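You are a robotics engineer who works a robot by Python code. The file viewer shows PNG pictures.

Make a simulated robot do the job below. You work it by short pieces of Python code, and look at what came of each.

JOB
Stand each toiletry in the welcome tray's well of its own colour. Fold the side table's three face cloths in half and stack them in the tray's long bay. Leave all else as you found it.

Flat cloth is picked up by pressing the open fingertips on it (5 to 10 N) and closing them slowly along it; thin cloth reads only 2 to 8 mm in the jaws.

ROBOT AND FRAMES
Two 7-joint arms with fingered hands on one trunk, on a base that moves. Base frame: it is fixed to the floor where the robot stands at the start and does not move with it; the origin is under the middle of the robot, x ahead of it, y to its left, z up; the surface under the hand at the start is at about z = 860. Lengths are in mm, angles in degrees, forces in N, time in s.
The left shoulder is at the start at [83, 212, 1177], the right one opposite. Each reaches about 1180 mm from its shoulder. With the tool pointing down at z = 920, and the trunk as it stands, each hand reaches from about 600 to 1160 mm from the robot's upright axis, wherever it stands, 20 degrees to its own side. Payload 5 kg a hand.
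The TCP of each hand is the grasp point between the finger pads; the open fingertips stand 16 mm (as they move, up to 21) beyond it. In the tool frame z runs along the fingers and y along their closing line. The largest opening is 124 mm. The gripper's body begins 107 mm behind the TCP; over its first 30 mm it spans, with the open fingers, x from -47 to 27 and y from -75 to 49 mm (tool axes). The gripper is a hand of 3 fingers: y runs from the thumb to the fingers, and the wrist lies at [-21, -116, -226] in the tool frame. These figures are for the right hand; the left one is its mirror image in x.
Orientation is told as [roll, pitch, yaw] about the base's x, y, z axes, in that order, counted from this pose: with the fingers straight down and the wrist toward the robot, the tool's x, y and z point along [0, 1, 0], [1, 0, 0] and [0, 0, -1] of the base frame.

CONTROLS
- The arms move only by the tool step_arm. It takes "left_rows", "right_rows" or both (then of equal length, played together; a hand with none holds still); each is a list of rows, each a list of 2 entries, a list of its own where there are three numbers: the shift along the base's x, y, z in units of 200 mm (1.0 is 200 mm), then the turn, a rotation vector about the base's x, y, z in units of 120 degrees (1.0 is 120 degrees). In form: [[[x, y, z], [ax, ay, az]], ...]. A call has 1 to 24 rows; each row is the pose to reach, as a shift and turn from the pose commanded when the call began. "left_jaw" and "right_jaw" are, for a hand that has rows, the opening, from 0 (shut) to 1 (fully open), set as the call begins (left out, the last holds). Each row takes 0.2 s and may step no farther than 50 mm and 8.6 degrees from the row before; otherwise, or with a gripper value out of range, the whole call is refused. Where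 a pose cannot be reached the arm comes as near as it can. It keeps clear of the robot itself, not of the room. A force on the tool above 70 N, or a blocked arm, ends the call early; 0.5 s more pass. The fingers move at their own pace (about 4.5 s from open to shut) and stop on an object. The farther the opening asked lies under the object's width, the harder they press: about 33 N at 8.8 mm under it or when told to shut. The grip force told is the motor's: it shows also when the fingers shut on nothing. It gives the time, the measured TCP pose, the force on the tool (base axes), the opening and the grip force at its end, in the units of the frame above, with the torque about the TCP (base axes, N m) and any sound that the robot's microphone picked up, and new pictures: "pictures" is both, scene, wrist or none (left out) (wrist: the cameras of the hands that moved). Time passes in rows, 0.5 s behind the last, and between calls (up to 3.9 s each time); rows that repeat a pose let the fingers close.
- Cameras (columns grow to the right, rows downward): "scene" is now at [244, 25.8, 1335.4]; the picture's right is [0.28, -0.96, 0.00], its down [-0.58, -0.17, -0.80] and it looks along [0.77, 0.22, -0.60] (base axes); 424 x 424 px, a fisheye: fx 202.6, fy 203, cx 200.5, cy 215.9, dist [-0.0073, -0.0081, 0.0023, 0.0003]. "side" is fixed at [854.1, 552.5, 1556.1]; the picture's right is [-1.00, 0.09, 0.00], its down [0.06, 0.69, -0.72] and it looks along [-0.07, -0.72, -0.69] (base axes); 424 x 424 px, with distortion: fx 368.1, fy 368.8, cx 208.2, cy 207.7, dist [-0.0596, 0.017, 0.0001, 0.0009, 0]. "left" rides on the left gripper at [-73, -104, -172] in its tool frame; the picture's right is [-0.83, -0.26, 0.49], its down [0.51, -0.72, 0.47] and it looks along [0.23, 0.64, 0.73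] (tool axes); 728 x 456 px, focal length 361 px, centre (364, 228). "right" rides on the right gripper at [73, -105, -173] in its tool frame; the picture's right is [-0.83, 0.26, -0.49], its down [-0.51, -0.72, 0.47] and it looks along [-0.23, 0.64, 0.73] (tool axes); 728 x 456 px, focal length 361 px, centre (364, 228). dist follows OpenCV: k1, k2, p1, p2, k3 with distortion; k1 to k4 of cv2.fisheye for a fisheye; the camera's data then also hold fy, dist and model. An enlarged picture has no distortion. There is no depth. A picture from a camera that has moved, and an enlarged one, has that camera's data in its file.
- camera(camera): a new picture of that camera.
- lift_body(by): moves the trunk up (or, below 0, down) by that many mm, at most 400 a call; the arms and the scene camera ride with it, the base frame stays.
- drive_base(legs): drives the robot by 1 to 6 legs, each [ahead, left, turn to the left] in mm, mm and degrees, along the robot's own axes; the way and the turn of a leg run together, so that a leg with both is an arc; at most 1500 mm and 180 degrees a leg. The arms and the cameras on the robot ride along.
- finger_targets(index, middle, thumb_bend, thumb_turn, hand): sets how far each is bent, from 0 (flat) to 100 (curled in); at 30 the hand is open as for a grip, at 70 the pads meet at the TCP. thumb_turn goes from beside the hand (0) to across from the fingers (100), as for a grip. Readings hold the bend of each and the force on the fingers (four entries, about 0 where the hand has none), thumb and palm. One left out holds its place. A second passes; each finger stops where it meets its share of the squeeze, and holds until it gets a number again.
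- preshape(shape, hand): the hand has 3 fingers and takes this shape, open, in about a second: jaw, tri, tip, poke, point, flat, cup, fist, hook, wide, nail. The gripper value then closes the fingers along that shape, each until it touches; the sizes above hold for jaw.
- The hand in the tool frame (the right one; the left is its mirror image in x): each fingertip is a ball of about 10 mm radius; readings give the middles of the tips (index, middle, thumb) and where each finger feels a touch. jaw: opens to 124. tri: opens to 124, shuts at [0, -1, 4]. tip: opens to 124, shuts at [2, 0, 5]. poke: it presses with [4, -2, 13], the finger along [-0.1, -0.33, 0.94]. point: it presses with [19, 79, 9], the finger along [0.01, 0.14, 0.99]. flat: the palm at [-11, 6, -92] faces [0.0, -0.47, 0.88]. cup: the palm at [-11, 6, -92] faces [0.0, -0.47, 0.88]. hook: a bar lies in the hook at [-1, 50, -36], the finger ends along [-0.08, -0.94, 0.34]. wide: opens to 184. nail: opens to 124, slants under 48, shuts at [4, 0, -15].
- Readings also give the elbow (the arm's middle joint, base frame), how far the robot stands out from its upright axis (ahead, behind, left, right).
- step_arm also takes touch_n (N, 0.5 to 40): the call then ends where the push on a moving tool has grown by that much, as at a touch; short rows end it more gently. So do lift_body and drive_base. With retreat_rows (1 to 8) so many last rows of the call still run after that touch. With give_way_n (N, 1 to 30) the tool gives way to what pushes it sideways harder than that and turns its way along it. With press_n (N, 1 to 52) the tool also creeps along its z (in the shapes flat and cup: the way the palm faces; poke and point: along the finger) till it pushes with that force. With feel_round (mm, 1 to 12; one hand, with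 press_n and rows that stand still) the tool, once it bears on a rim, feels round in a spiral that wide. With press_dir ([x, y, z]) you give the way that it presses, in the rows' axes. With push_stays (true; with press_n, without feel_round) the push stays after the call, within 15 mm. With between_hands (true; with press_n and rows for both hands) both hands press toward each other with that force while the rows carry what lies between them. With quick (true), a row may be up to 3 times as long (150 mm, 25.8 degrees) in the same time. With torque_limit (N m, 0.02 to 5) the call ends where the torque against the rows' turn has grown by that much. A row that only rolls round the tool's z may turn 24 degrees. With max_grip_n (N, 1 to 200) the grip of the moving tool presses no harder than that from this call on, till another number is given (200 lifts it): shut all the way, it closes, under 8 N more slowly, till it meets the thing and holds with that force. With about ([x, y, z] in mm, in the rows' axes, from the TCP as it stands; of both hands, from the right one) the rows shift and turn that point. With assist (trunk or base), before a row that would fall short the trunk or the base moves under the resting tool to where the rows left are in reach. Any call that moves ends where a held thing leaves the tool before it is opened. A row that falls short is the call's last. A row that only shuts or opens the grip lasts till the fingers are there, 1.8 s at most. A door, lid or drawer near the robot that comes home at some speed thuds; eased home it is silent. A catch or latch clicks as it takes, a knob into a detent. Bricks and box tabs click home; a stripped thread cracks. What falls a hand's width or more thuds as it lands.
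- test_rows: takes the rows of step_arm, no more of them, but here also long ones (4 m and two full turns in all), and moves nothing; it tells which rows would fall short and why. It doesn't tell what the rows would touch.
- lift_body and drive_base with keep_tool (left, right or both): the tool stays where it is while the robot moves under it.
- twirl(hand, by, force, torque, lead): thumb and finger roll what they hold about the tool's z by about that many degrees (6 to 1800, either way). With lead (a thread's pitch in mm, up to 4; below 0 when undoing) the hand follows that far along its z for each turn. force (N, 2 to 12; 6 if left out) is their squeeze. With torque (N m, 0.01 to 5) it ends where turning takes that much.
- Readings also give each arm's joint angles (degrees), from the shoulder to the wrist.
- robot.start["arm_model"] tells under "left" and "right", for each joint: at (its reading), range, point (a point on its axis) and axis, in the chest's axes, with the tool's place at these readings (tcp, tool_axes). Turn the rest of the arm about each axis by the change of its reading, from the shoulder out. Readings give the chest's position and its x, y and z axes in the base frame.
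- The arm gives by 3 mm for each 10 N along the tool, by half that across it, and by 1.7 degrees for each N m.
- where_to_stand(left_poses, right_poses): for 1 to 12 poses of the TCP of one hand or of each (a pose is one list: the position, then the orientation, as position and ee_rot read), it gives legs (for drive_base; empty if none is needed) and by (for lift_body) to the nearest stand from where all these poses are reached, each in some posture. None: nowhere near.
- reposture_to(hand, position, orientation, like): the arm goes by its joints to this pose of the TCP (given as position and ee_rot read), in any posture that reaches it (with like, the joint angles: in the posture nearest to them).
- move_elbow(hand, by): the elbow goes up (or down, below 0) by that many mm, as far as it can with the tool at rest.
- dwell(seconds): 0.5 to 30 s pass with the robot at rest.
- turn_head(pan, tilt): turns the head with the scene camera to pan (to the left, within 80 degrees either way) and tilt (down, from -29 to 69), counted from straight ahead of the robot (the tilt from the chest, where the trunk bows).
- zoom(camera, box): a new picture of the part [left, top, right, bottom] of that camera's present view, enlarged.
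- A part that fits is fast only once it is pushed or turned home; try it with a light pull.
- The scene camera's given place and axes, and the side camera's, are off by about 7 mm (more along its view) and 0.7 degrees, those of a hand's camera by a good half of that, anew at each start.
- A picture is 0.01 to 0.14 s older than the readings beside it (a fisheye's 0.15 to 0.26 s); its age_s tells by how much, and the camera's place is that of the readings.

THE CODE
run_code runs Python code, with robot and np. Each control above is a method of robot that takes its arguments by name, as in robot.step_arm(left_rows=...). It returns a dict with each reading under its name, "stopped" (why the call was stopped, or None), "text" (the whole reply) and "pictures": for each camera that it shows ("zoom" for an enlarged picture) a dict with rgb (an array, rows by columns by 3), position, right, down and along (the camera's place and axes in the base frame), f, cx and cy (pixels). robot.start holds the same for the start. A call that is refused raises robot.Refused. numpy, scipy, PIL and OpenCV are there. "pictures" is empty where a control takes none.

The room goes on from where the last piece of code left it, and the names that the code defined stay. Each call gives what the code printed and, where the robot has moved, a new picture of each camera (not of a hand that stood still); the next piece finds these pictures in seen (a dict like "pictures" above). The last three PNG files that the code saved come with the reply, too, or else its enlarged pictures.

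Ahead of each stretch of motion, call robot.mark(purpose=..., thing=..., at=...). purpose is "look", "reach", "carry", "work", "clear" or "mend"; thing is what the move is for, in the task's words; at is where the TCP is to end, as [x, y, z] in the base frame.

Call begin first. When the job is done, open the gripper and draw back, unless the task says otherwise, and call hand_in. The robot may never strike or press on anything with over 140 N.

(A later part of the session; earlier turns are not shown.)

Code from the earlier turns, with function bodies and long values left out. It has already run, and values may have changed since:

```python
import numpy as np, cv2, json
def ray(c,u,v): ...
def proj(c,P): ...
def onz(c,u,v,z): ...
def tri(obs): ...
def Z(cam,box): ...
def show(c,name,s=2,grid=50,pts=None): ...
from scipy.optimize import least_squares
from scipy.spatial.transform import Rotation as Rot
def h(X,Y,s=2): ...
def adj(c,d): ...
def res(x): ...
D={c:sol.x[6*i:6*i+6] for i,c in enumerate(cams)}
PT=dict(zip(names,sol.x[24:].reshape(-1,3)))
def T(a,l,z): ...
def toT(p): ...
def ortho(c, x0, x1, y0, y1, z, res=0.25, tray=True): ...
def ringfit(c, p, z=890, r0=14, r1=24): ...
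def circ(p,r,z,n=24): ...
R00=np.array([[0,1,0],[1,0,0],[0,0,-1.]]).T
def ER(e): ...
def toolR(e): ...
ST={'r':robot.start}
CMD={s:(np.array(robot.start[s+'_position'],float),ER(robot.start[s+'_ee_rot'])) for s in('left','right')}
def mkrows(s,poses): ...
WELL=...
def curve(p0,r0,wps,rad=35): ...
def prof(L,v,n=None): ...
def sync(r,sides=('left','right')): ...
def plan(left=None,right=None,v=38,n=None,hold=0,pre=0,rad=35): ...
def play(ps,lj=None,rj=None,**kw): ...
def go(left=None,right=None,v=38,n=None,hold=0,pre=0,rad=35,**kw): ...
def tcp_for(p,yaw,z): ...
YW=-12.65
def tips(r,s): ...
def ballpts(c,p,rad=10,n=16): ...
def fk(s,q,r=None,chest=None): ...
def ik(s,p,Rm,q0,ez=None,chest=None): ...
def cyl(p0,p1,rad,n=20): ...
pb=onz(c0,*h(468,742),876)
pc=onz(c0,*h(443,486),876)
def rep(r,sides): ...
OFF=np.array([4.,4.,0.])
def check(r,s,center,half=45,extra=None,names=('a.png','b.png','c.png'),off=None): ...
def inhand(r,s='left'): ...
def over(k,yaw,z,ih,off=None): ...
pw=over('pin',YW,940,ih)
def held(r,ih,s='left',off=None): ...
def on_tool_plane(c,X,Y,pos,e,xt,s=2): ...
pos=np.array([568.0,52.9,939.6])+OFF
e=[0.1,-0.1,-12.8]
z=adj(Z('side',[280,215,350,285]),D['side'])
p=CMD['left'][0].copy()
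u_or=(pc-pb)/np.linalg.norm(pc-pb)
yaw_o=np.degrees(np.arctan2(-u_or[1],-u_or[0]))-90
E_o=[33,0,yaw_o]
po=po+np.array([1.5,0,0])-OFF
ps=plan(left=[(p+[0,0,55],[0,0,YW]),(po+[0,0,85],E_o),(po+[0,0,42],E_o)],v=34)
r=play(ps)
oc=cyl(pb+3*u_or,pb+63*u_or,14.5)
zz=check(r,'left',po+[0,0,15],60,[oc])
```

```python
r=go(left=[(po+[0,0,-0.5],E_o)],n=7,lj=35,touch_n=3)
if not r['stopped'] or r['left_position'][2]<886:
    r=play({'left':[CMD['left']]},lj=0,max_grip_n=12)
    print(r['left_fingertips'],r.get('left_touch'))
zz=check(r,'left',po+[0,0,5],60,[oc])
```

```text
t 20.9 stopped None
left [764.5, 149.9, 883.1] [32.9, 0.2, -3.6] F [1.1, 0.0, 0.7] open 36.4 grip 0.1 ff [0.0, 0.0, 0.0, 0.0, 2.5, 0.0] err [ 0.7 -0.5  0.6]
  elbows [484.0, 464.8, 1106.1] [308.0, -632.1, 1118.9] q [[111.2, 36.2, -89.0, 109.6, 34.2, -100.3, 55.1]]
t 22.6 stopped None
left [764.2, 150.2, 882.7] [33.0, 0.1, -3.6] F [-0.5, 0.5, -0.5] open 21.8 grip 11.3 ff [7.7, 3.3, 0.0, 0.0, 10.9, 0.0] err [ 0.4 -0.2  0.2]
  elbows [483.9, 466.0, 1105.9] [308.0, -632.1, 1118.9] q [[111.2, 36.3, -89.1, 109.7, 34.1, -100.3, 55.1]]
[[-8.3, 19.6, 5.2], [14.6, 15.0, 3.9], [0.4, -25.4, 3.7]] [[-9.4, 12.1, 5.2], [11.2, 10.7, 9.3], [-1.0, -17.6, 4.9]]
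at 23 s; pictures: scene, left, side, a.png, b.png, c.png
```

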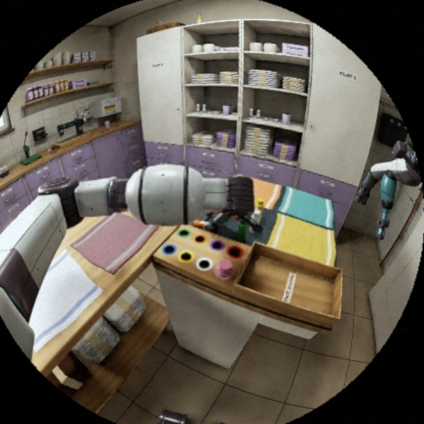

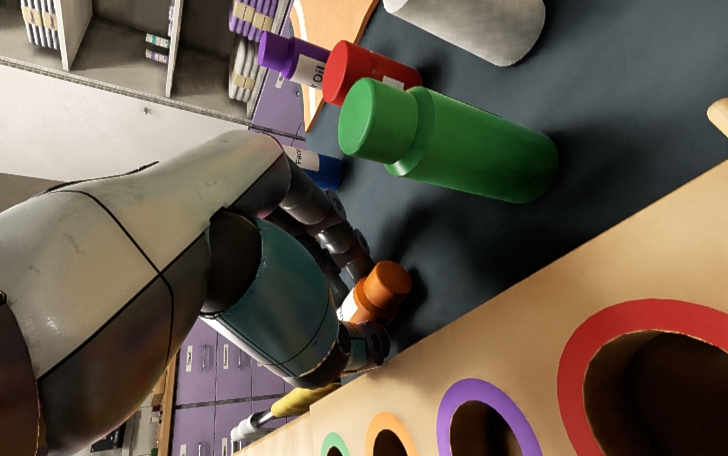

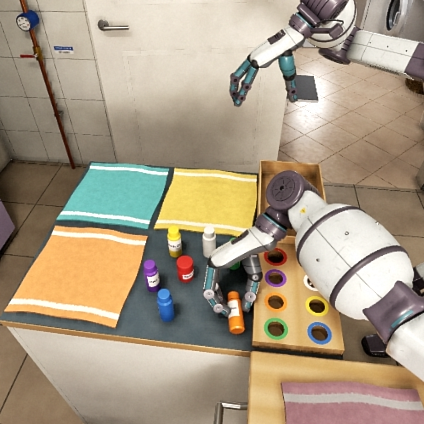

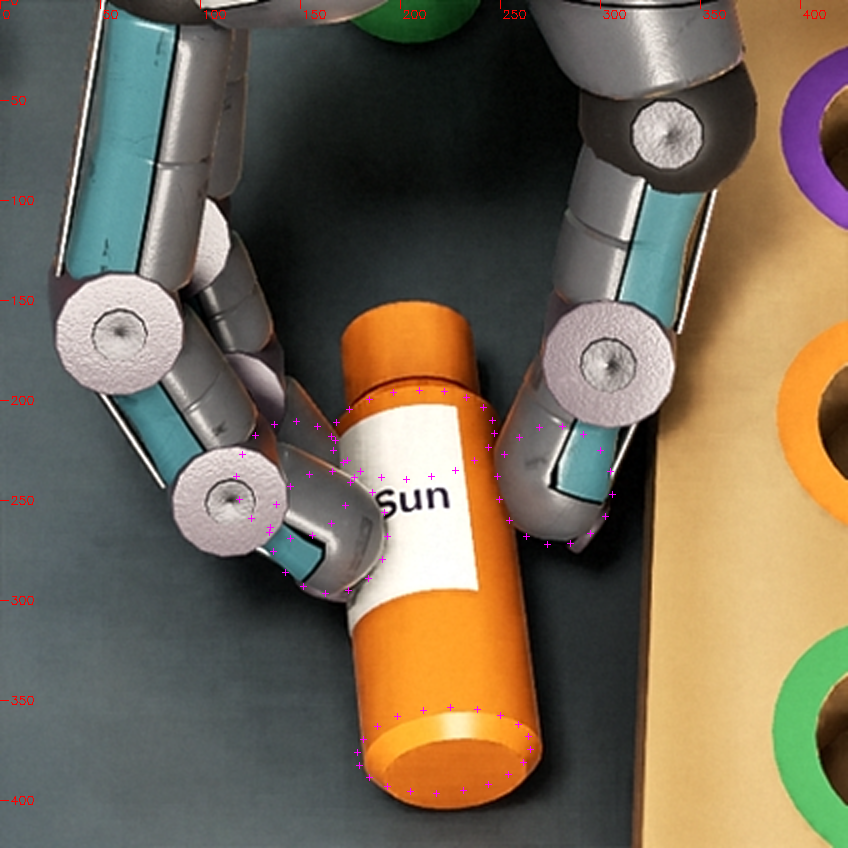

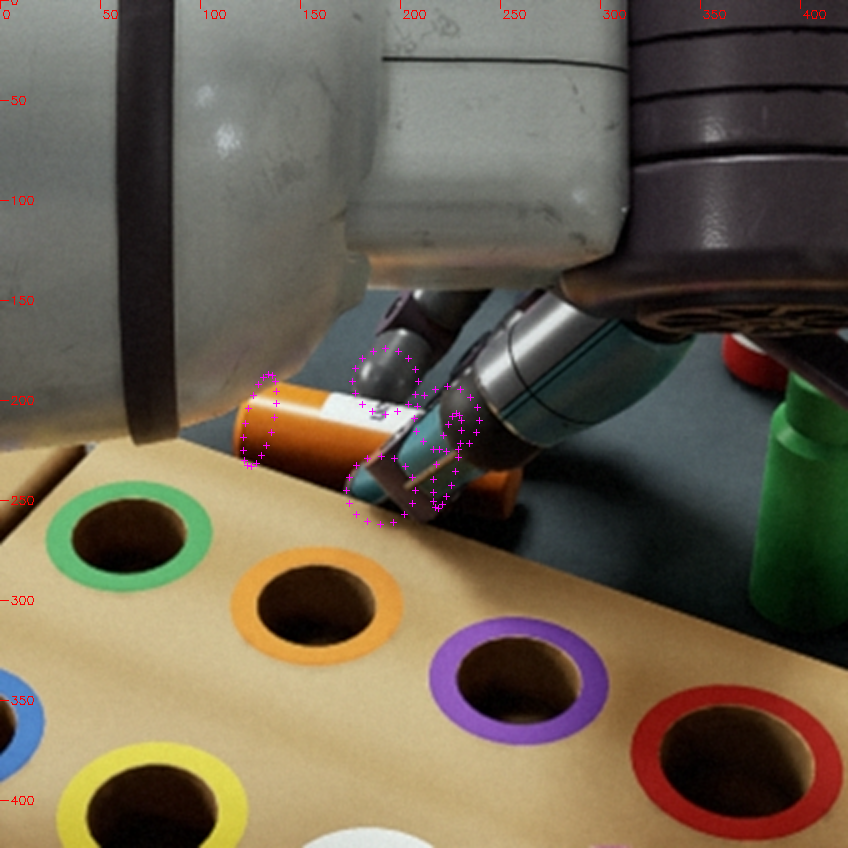

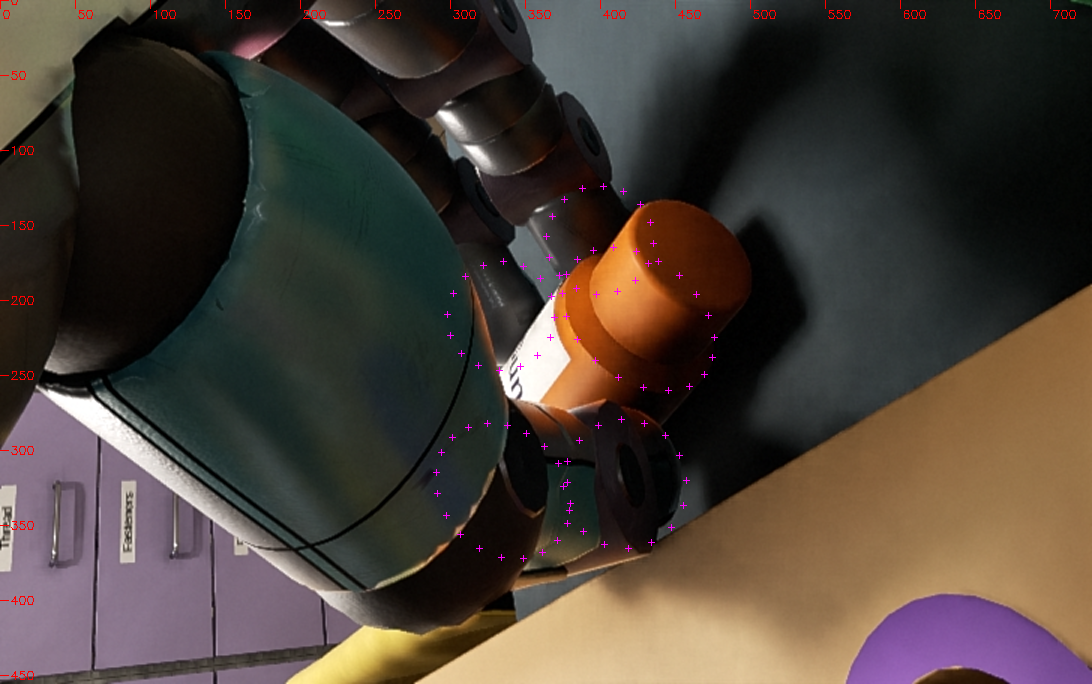

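```python
r=ST['r']; P=np.array(r['left_position'])+OFF; Rm=toolR(r['left_ee_rot'])
b_t=Rm.T@(pb+[-2.4,0.3,0]-P); u_t=Rm.T@u_or; print(b_t,u_t)
def upright(u_t,e):
    R0=ER(e); u=R0.as_matrix()@R00@u_t; ax=np.cross(u,[0,0,1]); ang=np.arcsin(np.linalg.norm(ax))
    return Rot.from_rotvec(ax/np.linalg.norm(ax)*ang)*R0
Rp=upright(u_t,[-57,0,-8]); print(Rp.as_euler('xyz',degrees=True))
pw=np.r_[WELL['ora'][:2],902]-Rp.as_matrix()@R00@b_t-OFF; print(pw)
p=CMD['left'][0]
ps=plan(left=[(p+[0,0,50],E_o,25),(np.r_[pw[:2],985]+[15,0,0],Rp,45),(pw,Rp)],v=34)
print(len(ps['left']),robot.test_rows(left_rows=mkrows('left',ps['left']+[(pw-[0,0,34],Rp)]))['text'])
print([round(float((q+OFF+R.as_matrix()@R00@b_t)[2])) for q,R in ps['left']])
robot.mark(purpose='carry',thing='orange toiletry',at=list(pw-[0,0,33]))
r=play(ps)
def botpts(b,u): return np.vstack([cyl(b+3*u,b+63*u,14.5),cyl(b+68*u,b+83*u,11.5)])
def botnow(r,b_t,u_t):
    P=np.array(r['left_position'])+OFF; Rm=toolR(r['left_ee_rot']); return P+Rm@b_t,Rm@u_t
b,u=botnow(r,b_t,u_t); print(b,u,r['left_fingertips'])
zz=check(r,'left',b+[0,0,30],65,[botpts(b,u),circ(WELL['ora'],16,890),circ(WELL['pur'],16,890)])
```

```text
[40.18426548 -4.4424377  34.09405838] [-0.83866601  0.00235453 -0.54464097]
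[-56.99976455  -0.13490503  -8.00000028]
[682.59216706 161.59517014 954.28065836]
17 every row is in reach
left fingertips at the last pose, as now bent (base frame): [[701.0, 150.0, 925.0], [699.0, 165.0, 905.0], [658.0, 162.0, 919.0]]
[889, 915, 924, 922, 920, 919, 918, 917, 917, 918, 919, 921, 924, 927, 926, 909, 902]
t 26.3 stopped None
left [683.1, 160.8, 953.9] [-57.0, -0.1, -7.7] F [1.2, -1.1, 1.9] open 21.6 grip 11.7 ff [7.5, 3.4, 0.0, 0.0, 11.0, 0.1] err [ 0.5 -0.8 -0.4]
  elbows [245.9, 647.9, 1063.1] [308.0, -632.1, 1118.9] q [[80.7, 69.2, -57.0, 115.8, 100.4, -29.3, 40.7]]
[681.88928417 158.7357198  901.62201029] [ 6.04265113e-04 -7.75530150e-05  9.99999814e-01] [[-8.5, 19.2, 4.9], [16.1, 15.3, 4.6], [0.4, -25.4, 3.7]]
at 26 s; pictures: scene, left, side, a.png, b.png, c.png
```

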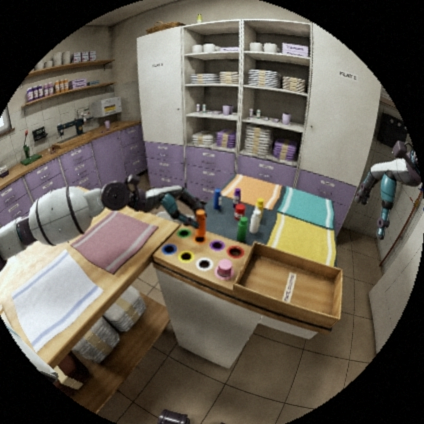

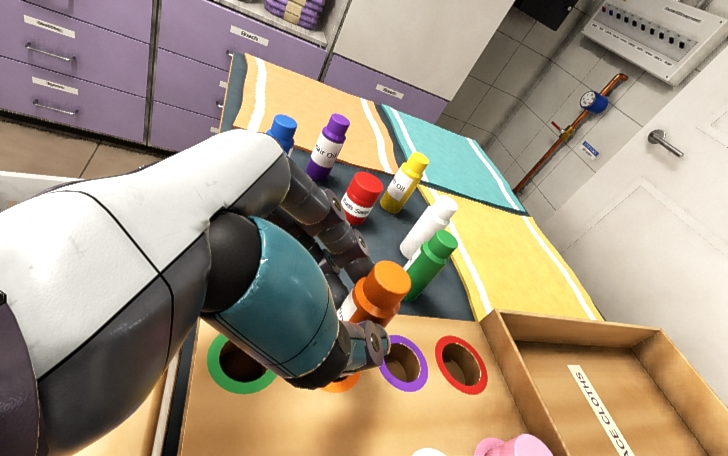

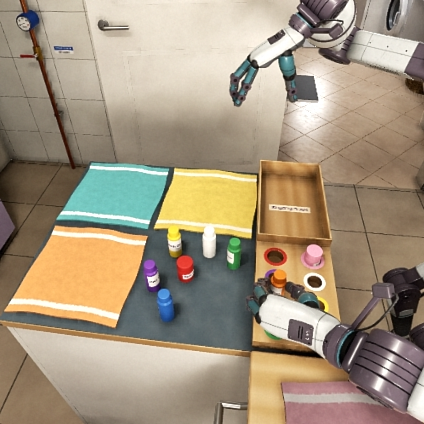

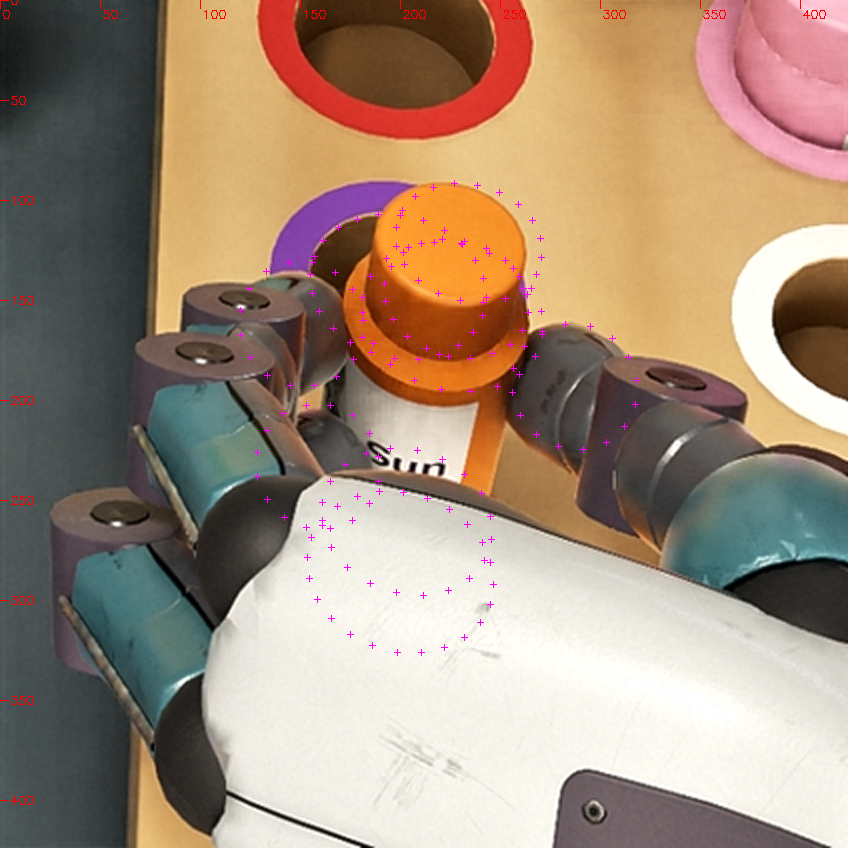

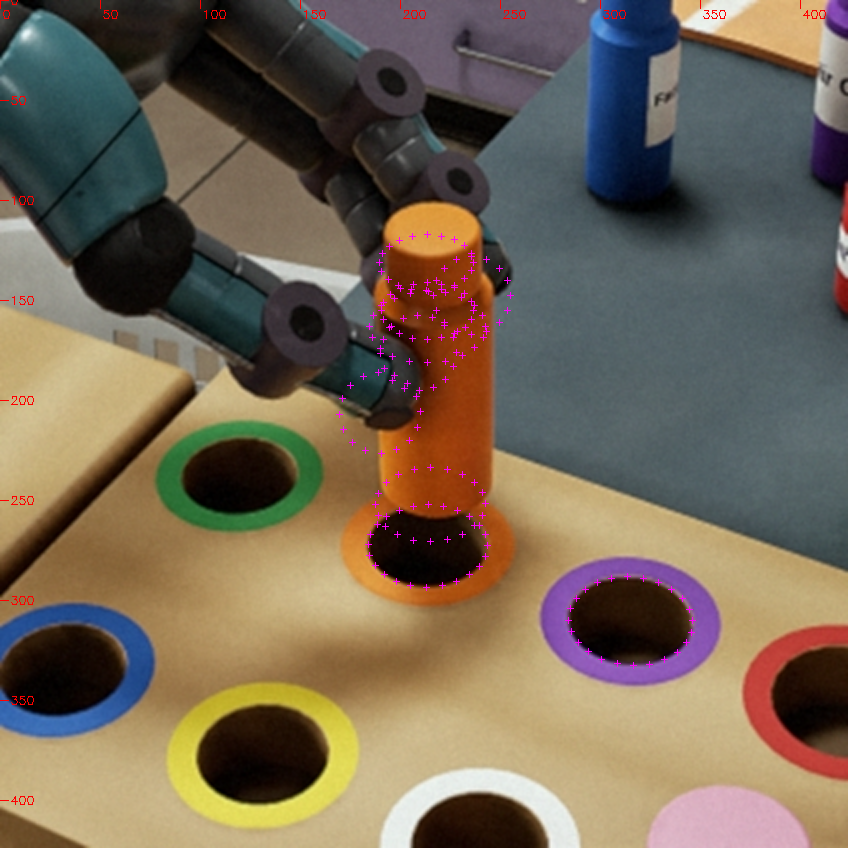

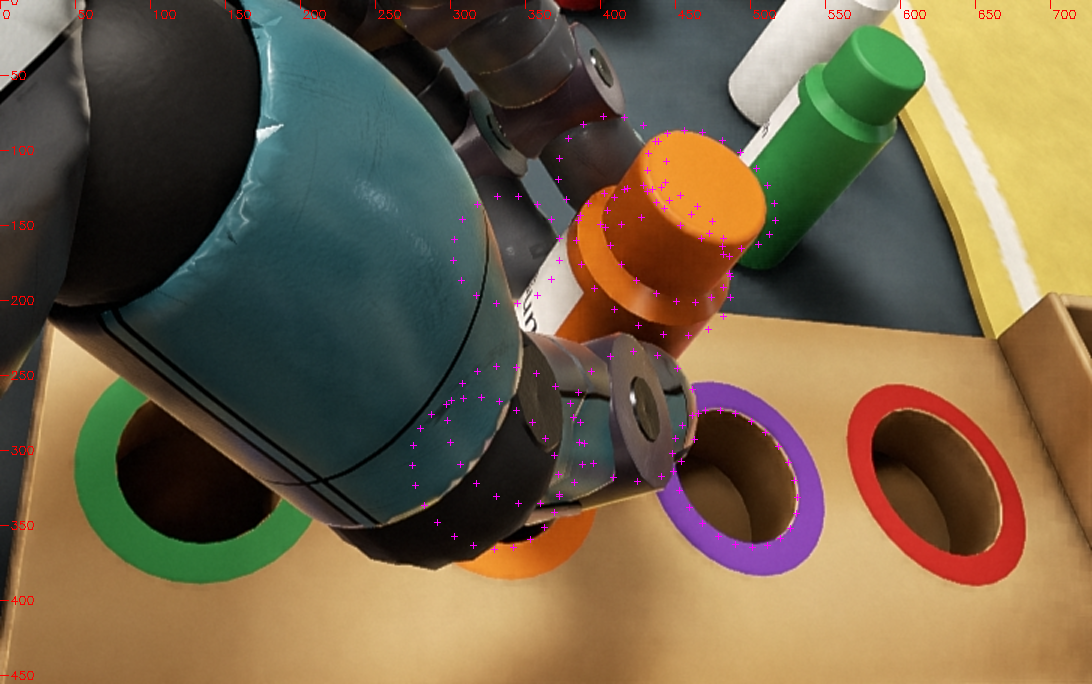

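```python
from scipy.ndimage import map_coordinates
def outline(c,b,u,kind='bottle'):
    # 3D points on the visible outline and outward directions
    P=[];N=[]
    segs=[(14.5,4,62),(11.4,70,81)] if kind=='bottle' else [(17.3,4,51)]
    Ht=83 if kind=='bottle' else 53; rt=segs[-1][0]
    for rad,h0,h1 in segs:
        for hh in np.arange(h0,h1+.1,2.):
            q=b+hh*u; d=q-c['position']; n=np.cross(d,u); n/=np.linalg.norm(n)
            for sg_ in(1,-1): P.append(q+sg_*rad*n);N.append(sg_*n)
    for hh,rad,sgn in((Ht-.5,rt,1),(2.5,segs[0][0],-1)):
        q=b+hh*u; d=q-c['position']; n=np.cross(d,u); n/=np.linalg.norm(n); m=np.cross(u,n); m*=np.sign(m@d)*sgn
        for t in np.radians(np.arange(-75,76,7.5)):
            o=np.cos(t)*m+np.sin(t)*n; P.append(q+rad*o);N.append(o)
    return np.array(P),np.array(N)
def fitcyl(cs,b,u,kind='bottle',R=(5,3,2,1.2),prior=(4,4)):
    x=np.r_[b,np.degrees(u[:2])];x0=x.copy()
    def bu(x): v=np.r_[np.radians(x[3:]),0];v[2]=np.sqrt(1-v@v);return x[:3],v
    for rr in R:
        T_=[]
        for c in cs:
            P,N=outline(c,*bu(x),kind);uv=proj(c,P);n=proj(c,P+N)-uv
            k=c['f']/((P[0]-c['position'])@c['along'])
            n/=np.linalg.norm(n,axis=1)[:,None]
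            # image normal on arcs / sides
            s=np.arange(-rr*k-1,rr*k+1.01,.25);im=cv2.GaussianBlur(c['rgb'].astype(np.float32),(0,0),.7)
            q=uv[:,None]+s[None,:,None]*n[:,None]
            v=cv2.remap(im,q[...,0].astype(np.float32),q[...,1].astype(np.float32),cv2.INTER_LINEAR)
            g=np.linalg.norm(v[:,8:]-v[:,:-8],axis=2);sb=s[4:-4][g.argmax(1)];w=np.clip(g.max(1)/35,0,1)**2
            T_.append((uv+sb[:,None]*n,n,w,k))
        def f(x):
            o=[]
            for c,(t,n,w,k) in zip(cs,T_):
                o.append(((proj(c,outline(c,*bu(x),kind)[0])-t)*n).sum(1)*w/k)
            return np.r_[np.concatenate(o),(x-x0)[:3]/prior[0]*.3,(x-x0)[3:]/prior[1]*.3]
        o=least_squares(f,x,loss='cauchy',f_scale=rr/6);x=o.x
    print('fit bottom',x[:3].round(1),'tilt',x[3:].round(1),'inl',np.mean(np.abs(o.fun)<.4).round(2))
    return bu(x)
def showfit(cs,b,u,kind='bottle',extra=[]):
    for c,nm in zip(cs,('a.png','b.png')): show(c,nm,pts=np.vstack([outline(c,b,u,kind)[0]]+extra))
ct,e_=tri([(zz[0],*h(449,242)),(zz[1],*h(432,229))]);print(ct,e_)
b2,u2=fitcyl(zz[:2],ct-[0,0,83],np.array([0,0,1.]))
showfit(zz[:2],b2,u2,extra=[circ(WELL['ora'],16,890)]); print(WELL['ora'], ringfit(zz[1],WELL['ora'],r0=13,r1=20))
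```

```text
[687.16348754 160.20696682 989.66970745] [1.6465814125474043, 1.6465814125474918]
fit bottom [693.3 159.8 902. ] tilt [-6.7 -1.8] inl 0.67
[681.38133924 159.5540364  890.        ] (array([681.2900694 , 159.65040785,  15.85375571]), np.float64(0.1720679007670487))
at 26 s; pictures: a.png, b.png
```

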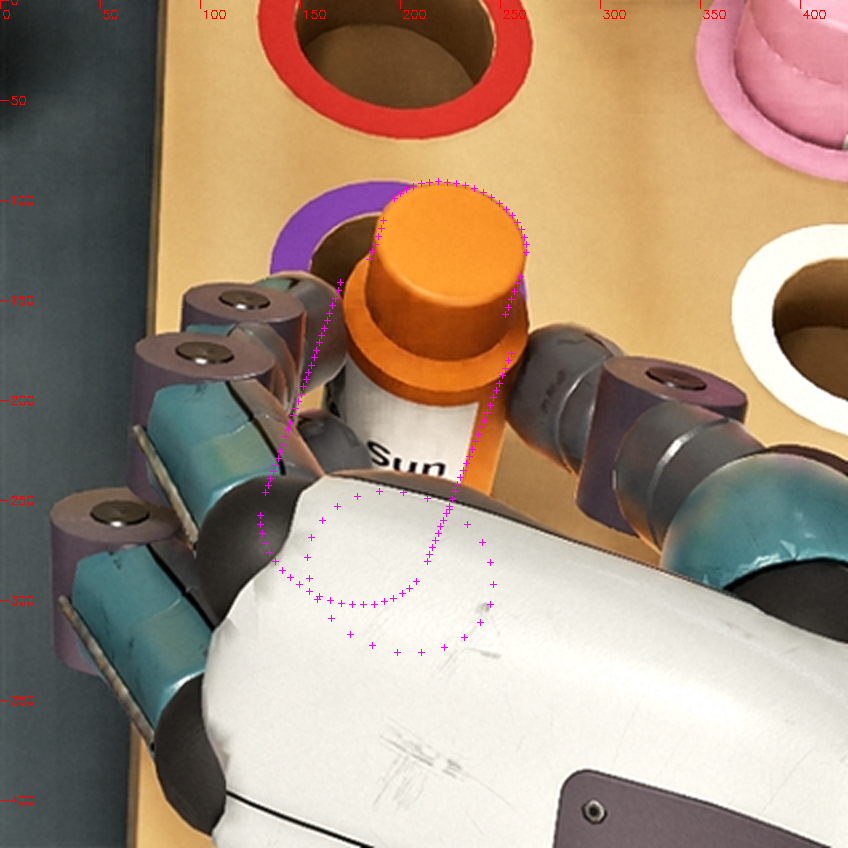

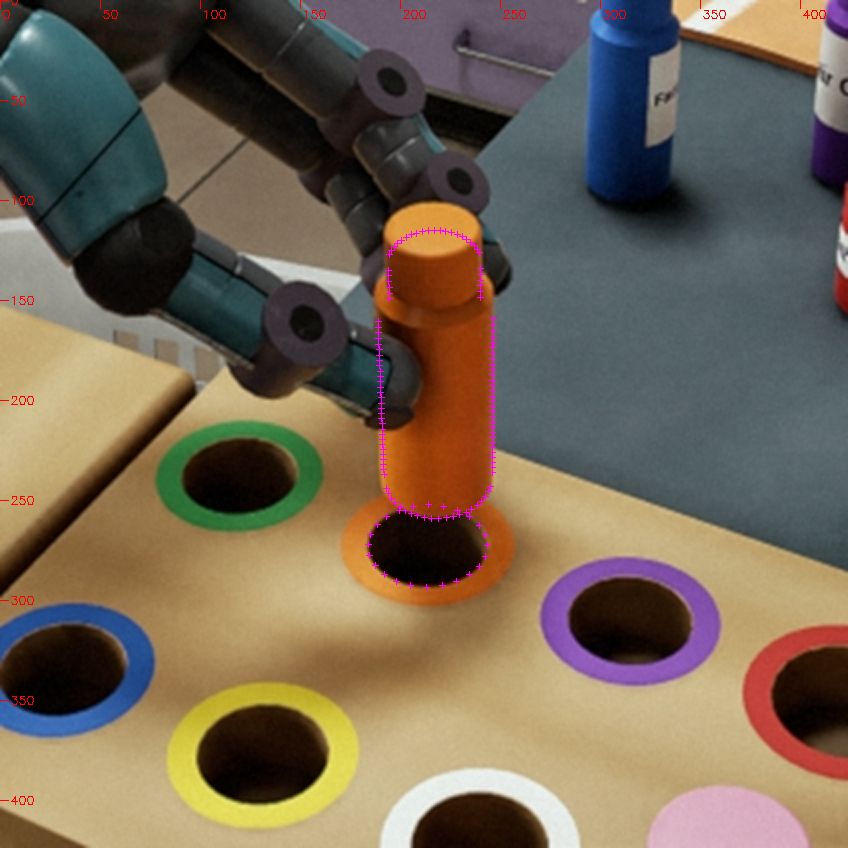

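```python
zz=check(ST['r'],'left',b+[0,0,30],65,[botpts(b,u),circ(WELL['ora'],16,890),circ(WELL['pur'],16,890)])
print([z['age_s'] for z in zz])
```

```text
[0.024, 0.228, 0.023]
at 26 s; pictures: a.png, b.png, c.png
```

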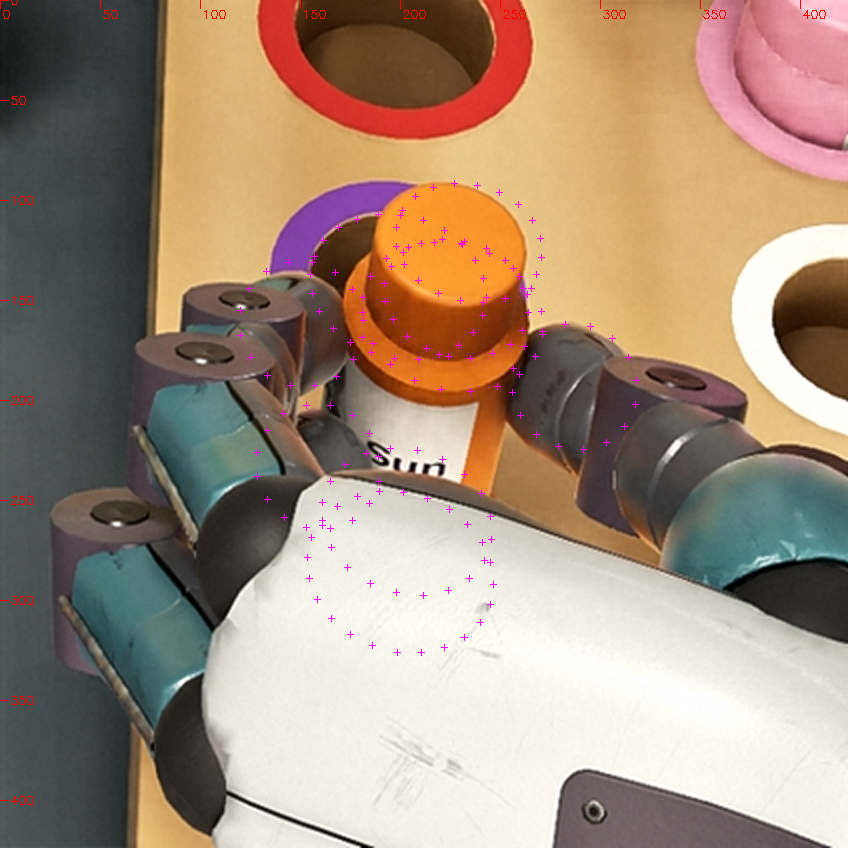

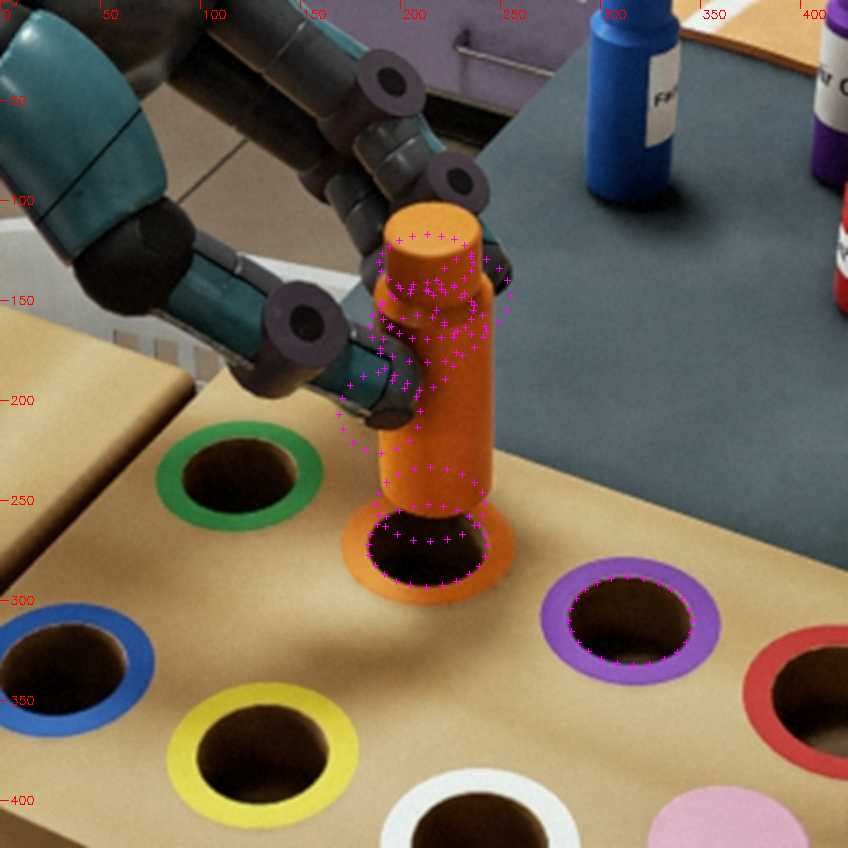

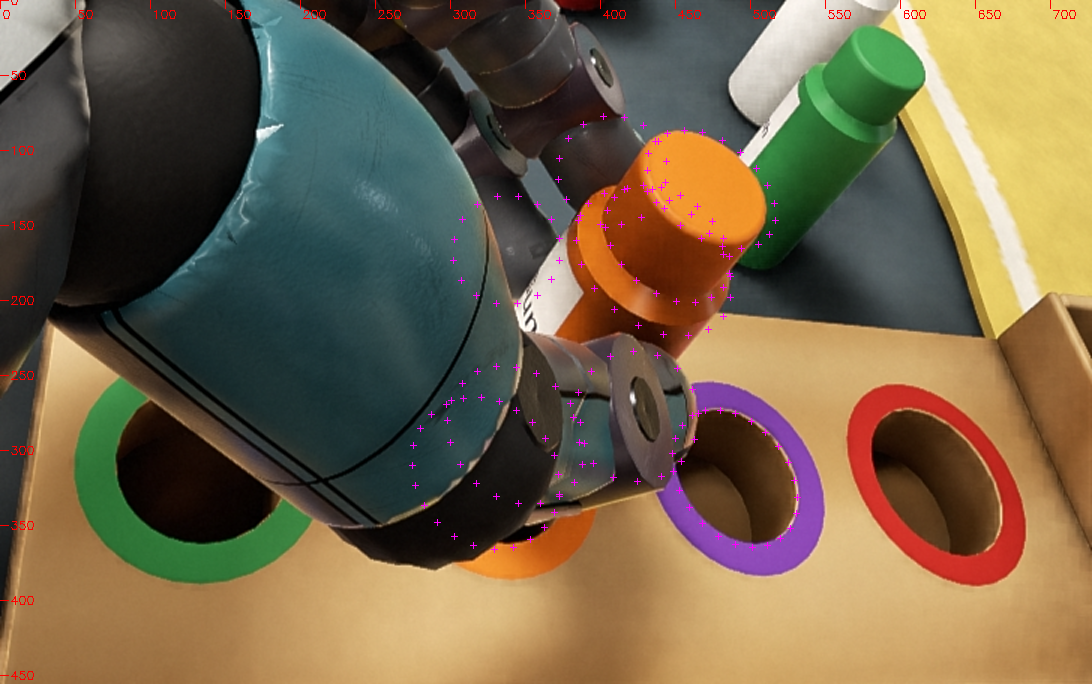

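```python
def manfit(edges,tops,b,u,zfix=None):
    # edges: (cam,X,Y,radius,scale); tops: (cam,X,Y,height,scale,use_vertical)
    def bu(x): v=np.r_[np.radians(x[3:]),0];v[2]=np.sqrt(1-v@v);return x[:3],v
    x0=np.r_[b,np.degrees(u[:2])]
    def f(x):
        B,U=bu(x);o=[]
        for c,X,Y,rad,s in edges:
            p,d=ray(c,*h(X,Y,s));n=np.cross(d,U);n/=np.linalg.norm(n);o.append(abs((B-p)@n)-rad)
        for c,X,Y,ht,s,uv_ in tops:
            p,d=ray(c,*h(X,Y,s));n=np.cross(d,U);n/=np.linalg.norm(n);m=np.cross(n,d);q=B+ht*U-p
            o+=[q@n*2,(q@m)*2*uv_]
        return np.r_[o,(x-x0)[:3]*.05,(x-x0)[3:]*.1]
    o=least_squares(f,x0);print(o.x.round(1),o.fun.round(1));return bu(o.x)
S_,C_=zz[0],zz[1]
b2,u2=manfit([(S_,504,432,14.5,2),(S_,497,488,14.5,2),(S_,343,303,14.5,2),(S_,529,325,14.5,2),(S_,374,240,11.4,2),(S_,526,258,11.4,2),(C_,379,440,14.5,2),(C_,380,480,14.5,2),(C_,493,300,14.5,2),(C_,492,400,14.5,2),(C_,491,480,14.5,2),(C_,375,300,14.5,2)],[(S_,450,242,83,2,1),(C_,432,229,83,2,0)],b,u)
showfit(zz[:2],b2,u2,extra=[circ(WELL['ora'],16,890)])
```

```text
[6.826e+02 1.572e+02 9.009e+02 1.400e+00 4.000e-01] [-0.3  0.4  0.5  0.1  0.3  0.6  0.1  0.2  0.4  0.2  0.1  0.  -0.   0.
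  0.1 -0.   0.  -0.1 -0.   0.1  0. ]
at 26 s; pictures: a.png, b.png
```

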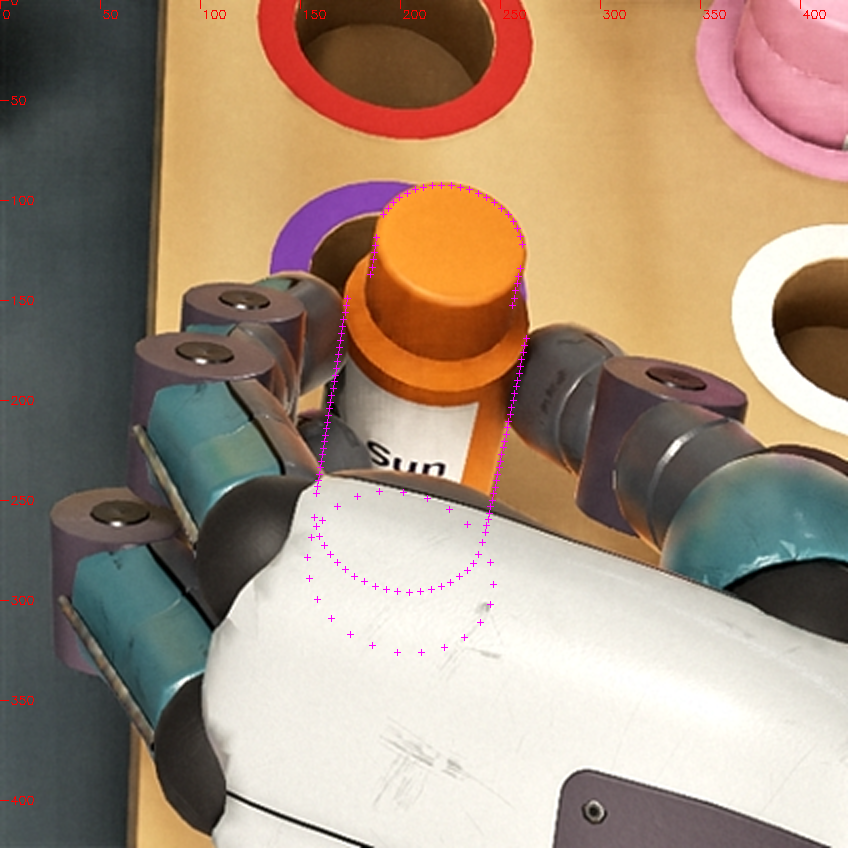

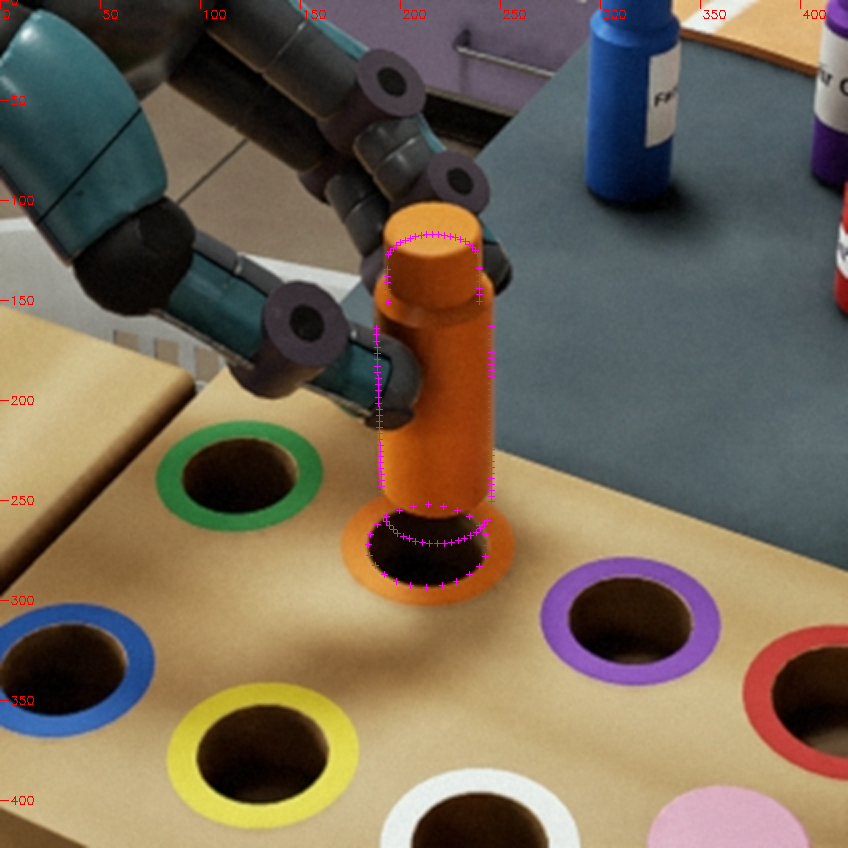

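```python
q=pw+[-1.2,1.8,0]
ps={'left':[(q-[0,0,dz],Rp) for dz in(4,9,14,19,24,29,33,37)]}
r=play(ps,touch_n=4)
b,u=botnow(r,b_t,u_t); print(b)
```

```text
t 28.6 stopped stopped in row 8 (left hand): the force on the tool changed by as much as was asked; the commanded pose now lies on the row's line, as far along as the tool got
left [681.7, 163.7, 922.5] [-57.0, 0.0, -7.8] F [1.4, -1.3, 4.2] open 20.6 grip 12.4 ff [7.2, 4.0, 0.1, 0.0, 11.3, 0.0] err [0. 0. 0.]
  elbows [243.0, 647.1, 1052.9] [307.9, -630.8, 1119.0] q [[78.1, 68.8, -57.7, 114.7, 101.4, -27.3, 36.9]]
  !! stopped in row 8 (left hand): the force on the tool changed by as much as was asked; the commanded pose now lies on the row's line, as far along as the tool got
[680.38831644 161.65720555 870.22968419]
at 29 s; pictures: scene, left, side
```

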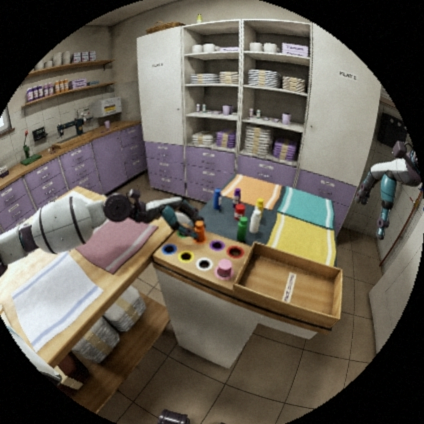

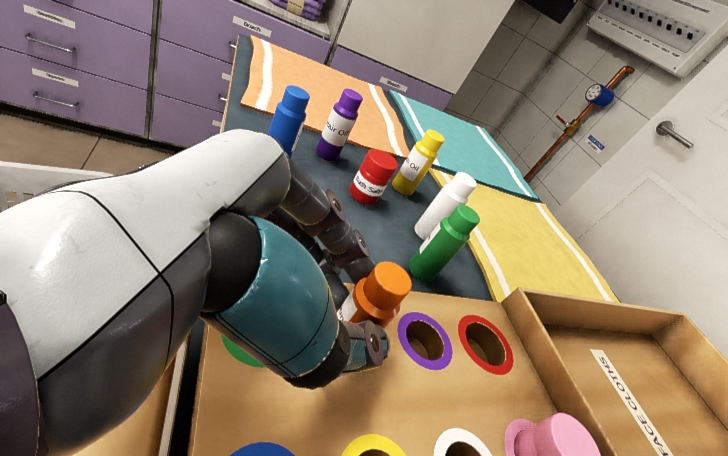

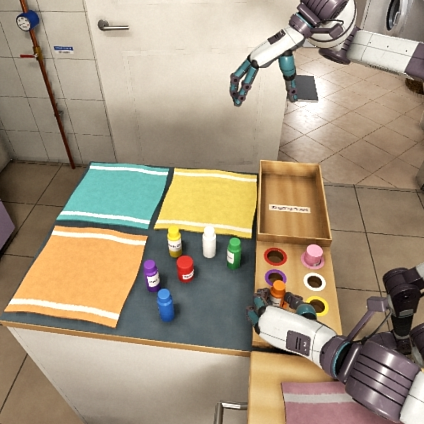

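```python
NAME={'gre':'green','whi':'white','yel':'yellow','blu':'blue','pur':'purple','red':'red','pin':'pink','ora':'orange'}
GOFF=np.array([3.5,0.3,0])
def release(k,op=47):
    p=CMD['left'][0].copy()
    robot.mark(purpose='clear',thing=NAME[k]+' toiletry',at=list(p+[0,0,60]))
    return play({'left':[CMD['left']]},lj=op)
def reach(k,yaw,zg=917,zt=1005,zend=None):
    p,R=CMD['left']; pg=tcp_for(PT[k],yaw,zg)-OFF
    e=pg if zend is None else np.r_[pg[:2],zend]
    ps=plan(left=[(np.r_[p[:2],zt],R,28),(np.r_[pg[:2],zt],[0,0,yaw],28),(e,[0,0,yaw])],v=34)
    t=robot.test_rows(left_rows=mkrows('left',ps['left']))['text']
    assert t.startswith('every row'),t
    robot.mark(purpose='reach',thing=NAME[k]+' toiletry',at=list(pg))
    return play(ps),pg
release('ora')
r,pg=reach('gre',20,zt=1010)
zz=check(r,'left',np.r_[PT['gre'][:2],915],65,[botpts(np.r_[PT['gre'][:2],861],np.array([0,0,1.]))])
```

```text
t 30.2 stopped None
left [681.9, 163.6, 922.4] [-57.0, -0.1, -7.8] F [1.3, -1.2, 2.6] open 45.5 grip 0.0 ff [0.1, 0.0, 0.1, 0.0, 0.0, 0.1] err [ 0.2 -0.1 -0.1]
  elbows [243.0, 647.1, 1052.9] [308.0, -632.0, 1118.9] q [[78.1, 68.8, -57.7, 114.7, 101.4, -27.3, 36.9]]
t 33.8 stopped None
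left [747.2, 27.0, 915.9] [0.1, 0.1, 19.9] F [-0.2, -0.3, 0.1] open 45.5 grip 0.1 ff [0.0, 0.0, 0.1, 0.0, 0.0, 0.0] err [ 0.3 -0.3 -1.1]
  elbows [504.0, 430.1, 1104.1] [308.0, -632.0, 1118.9] q [[110.9, 31.3, -81.8, 110.2, 45.4, -99.2, 92.8]]
at 34 s; pictures: scene, left, side, a.png, b.png, c.png
```

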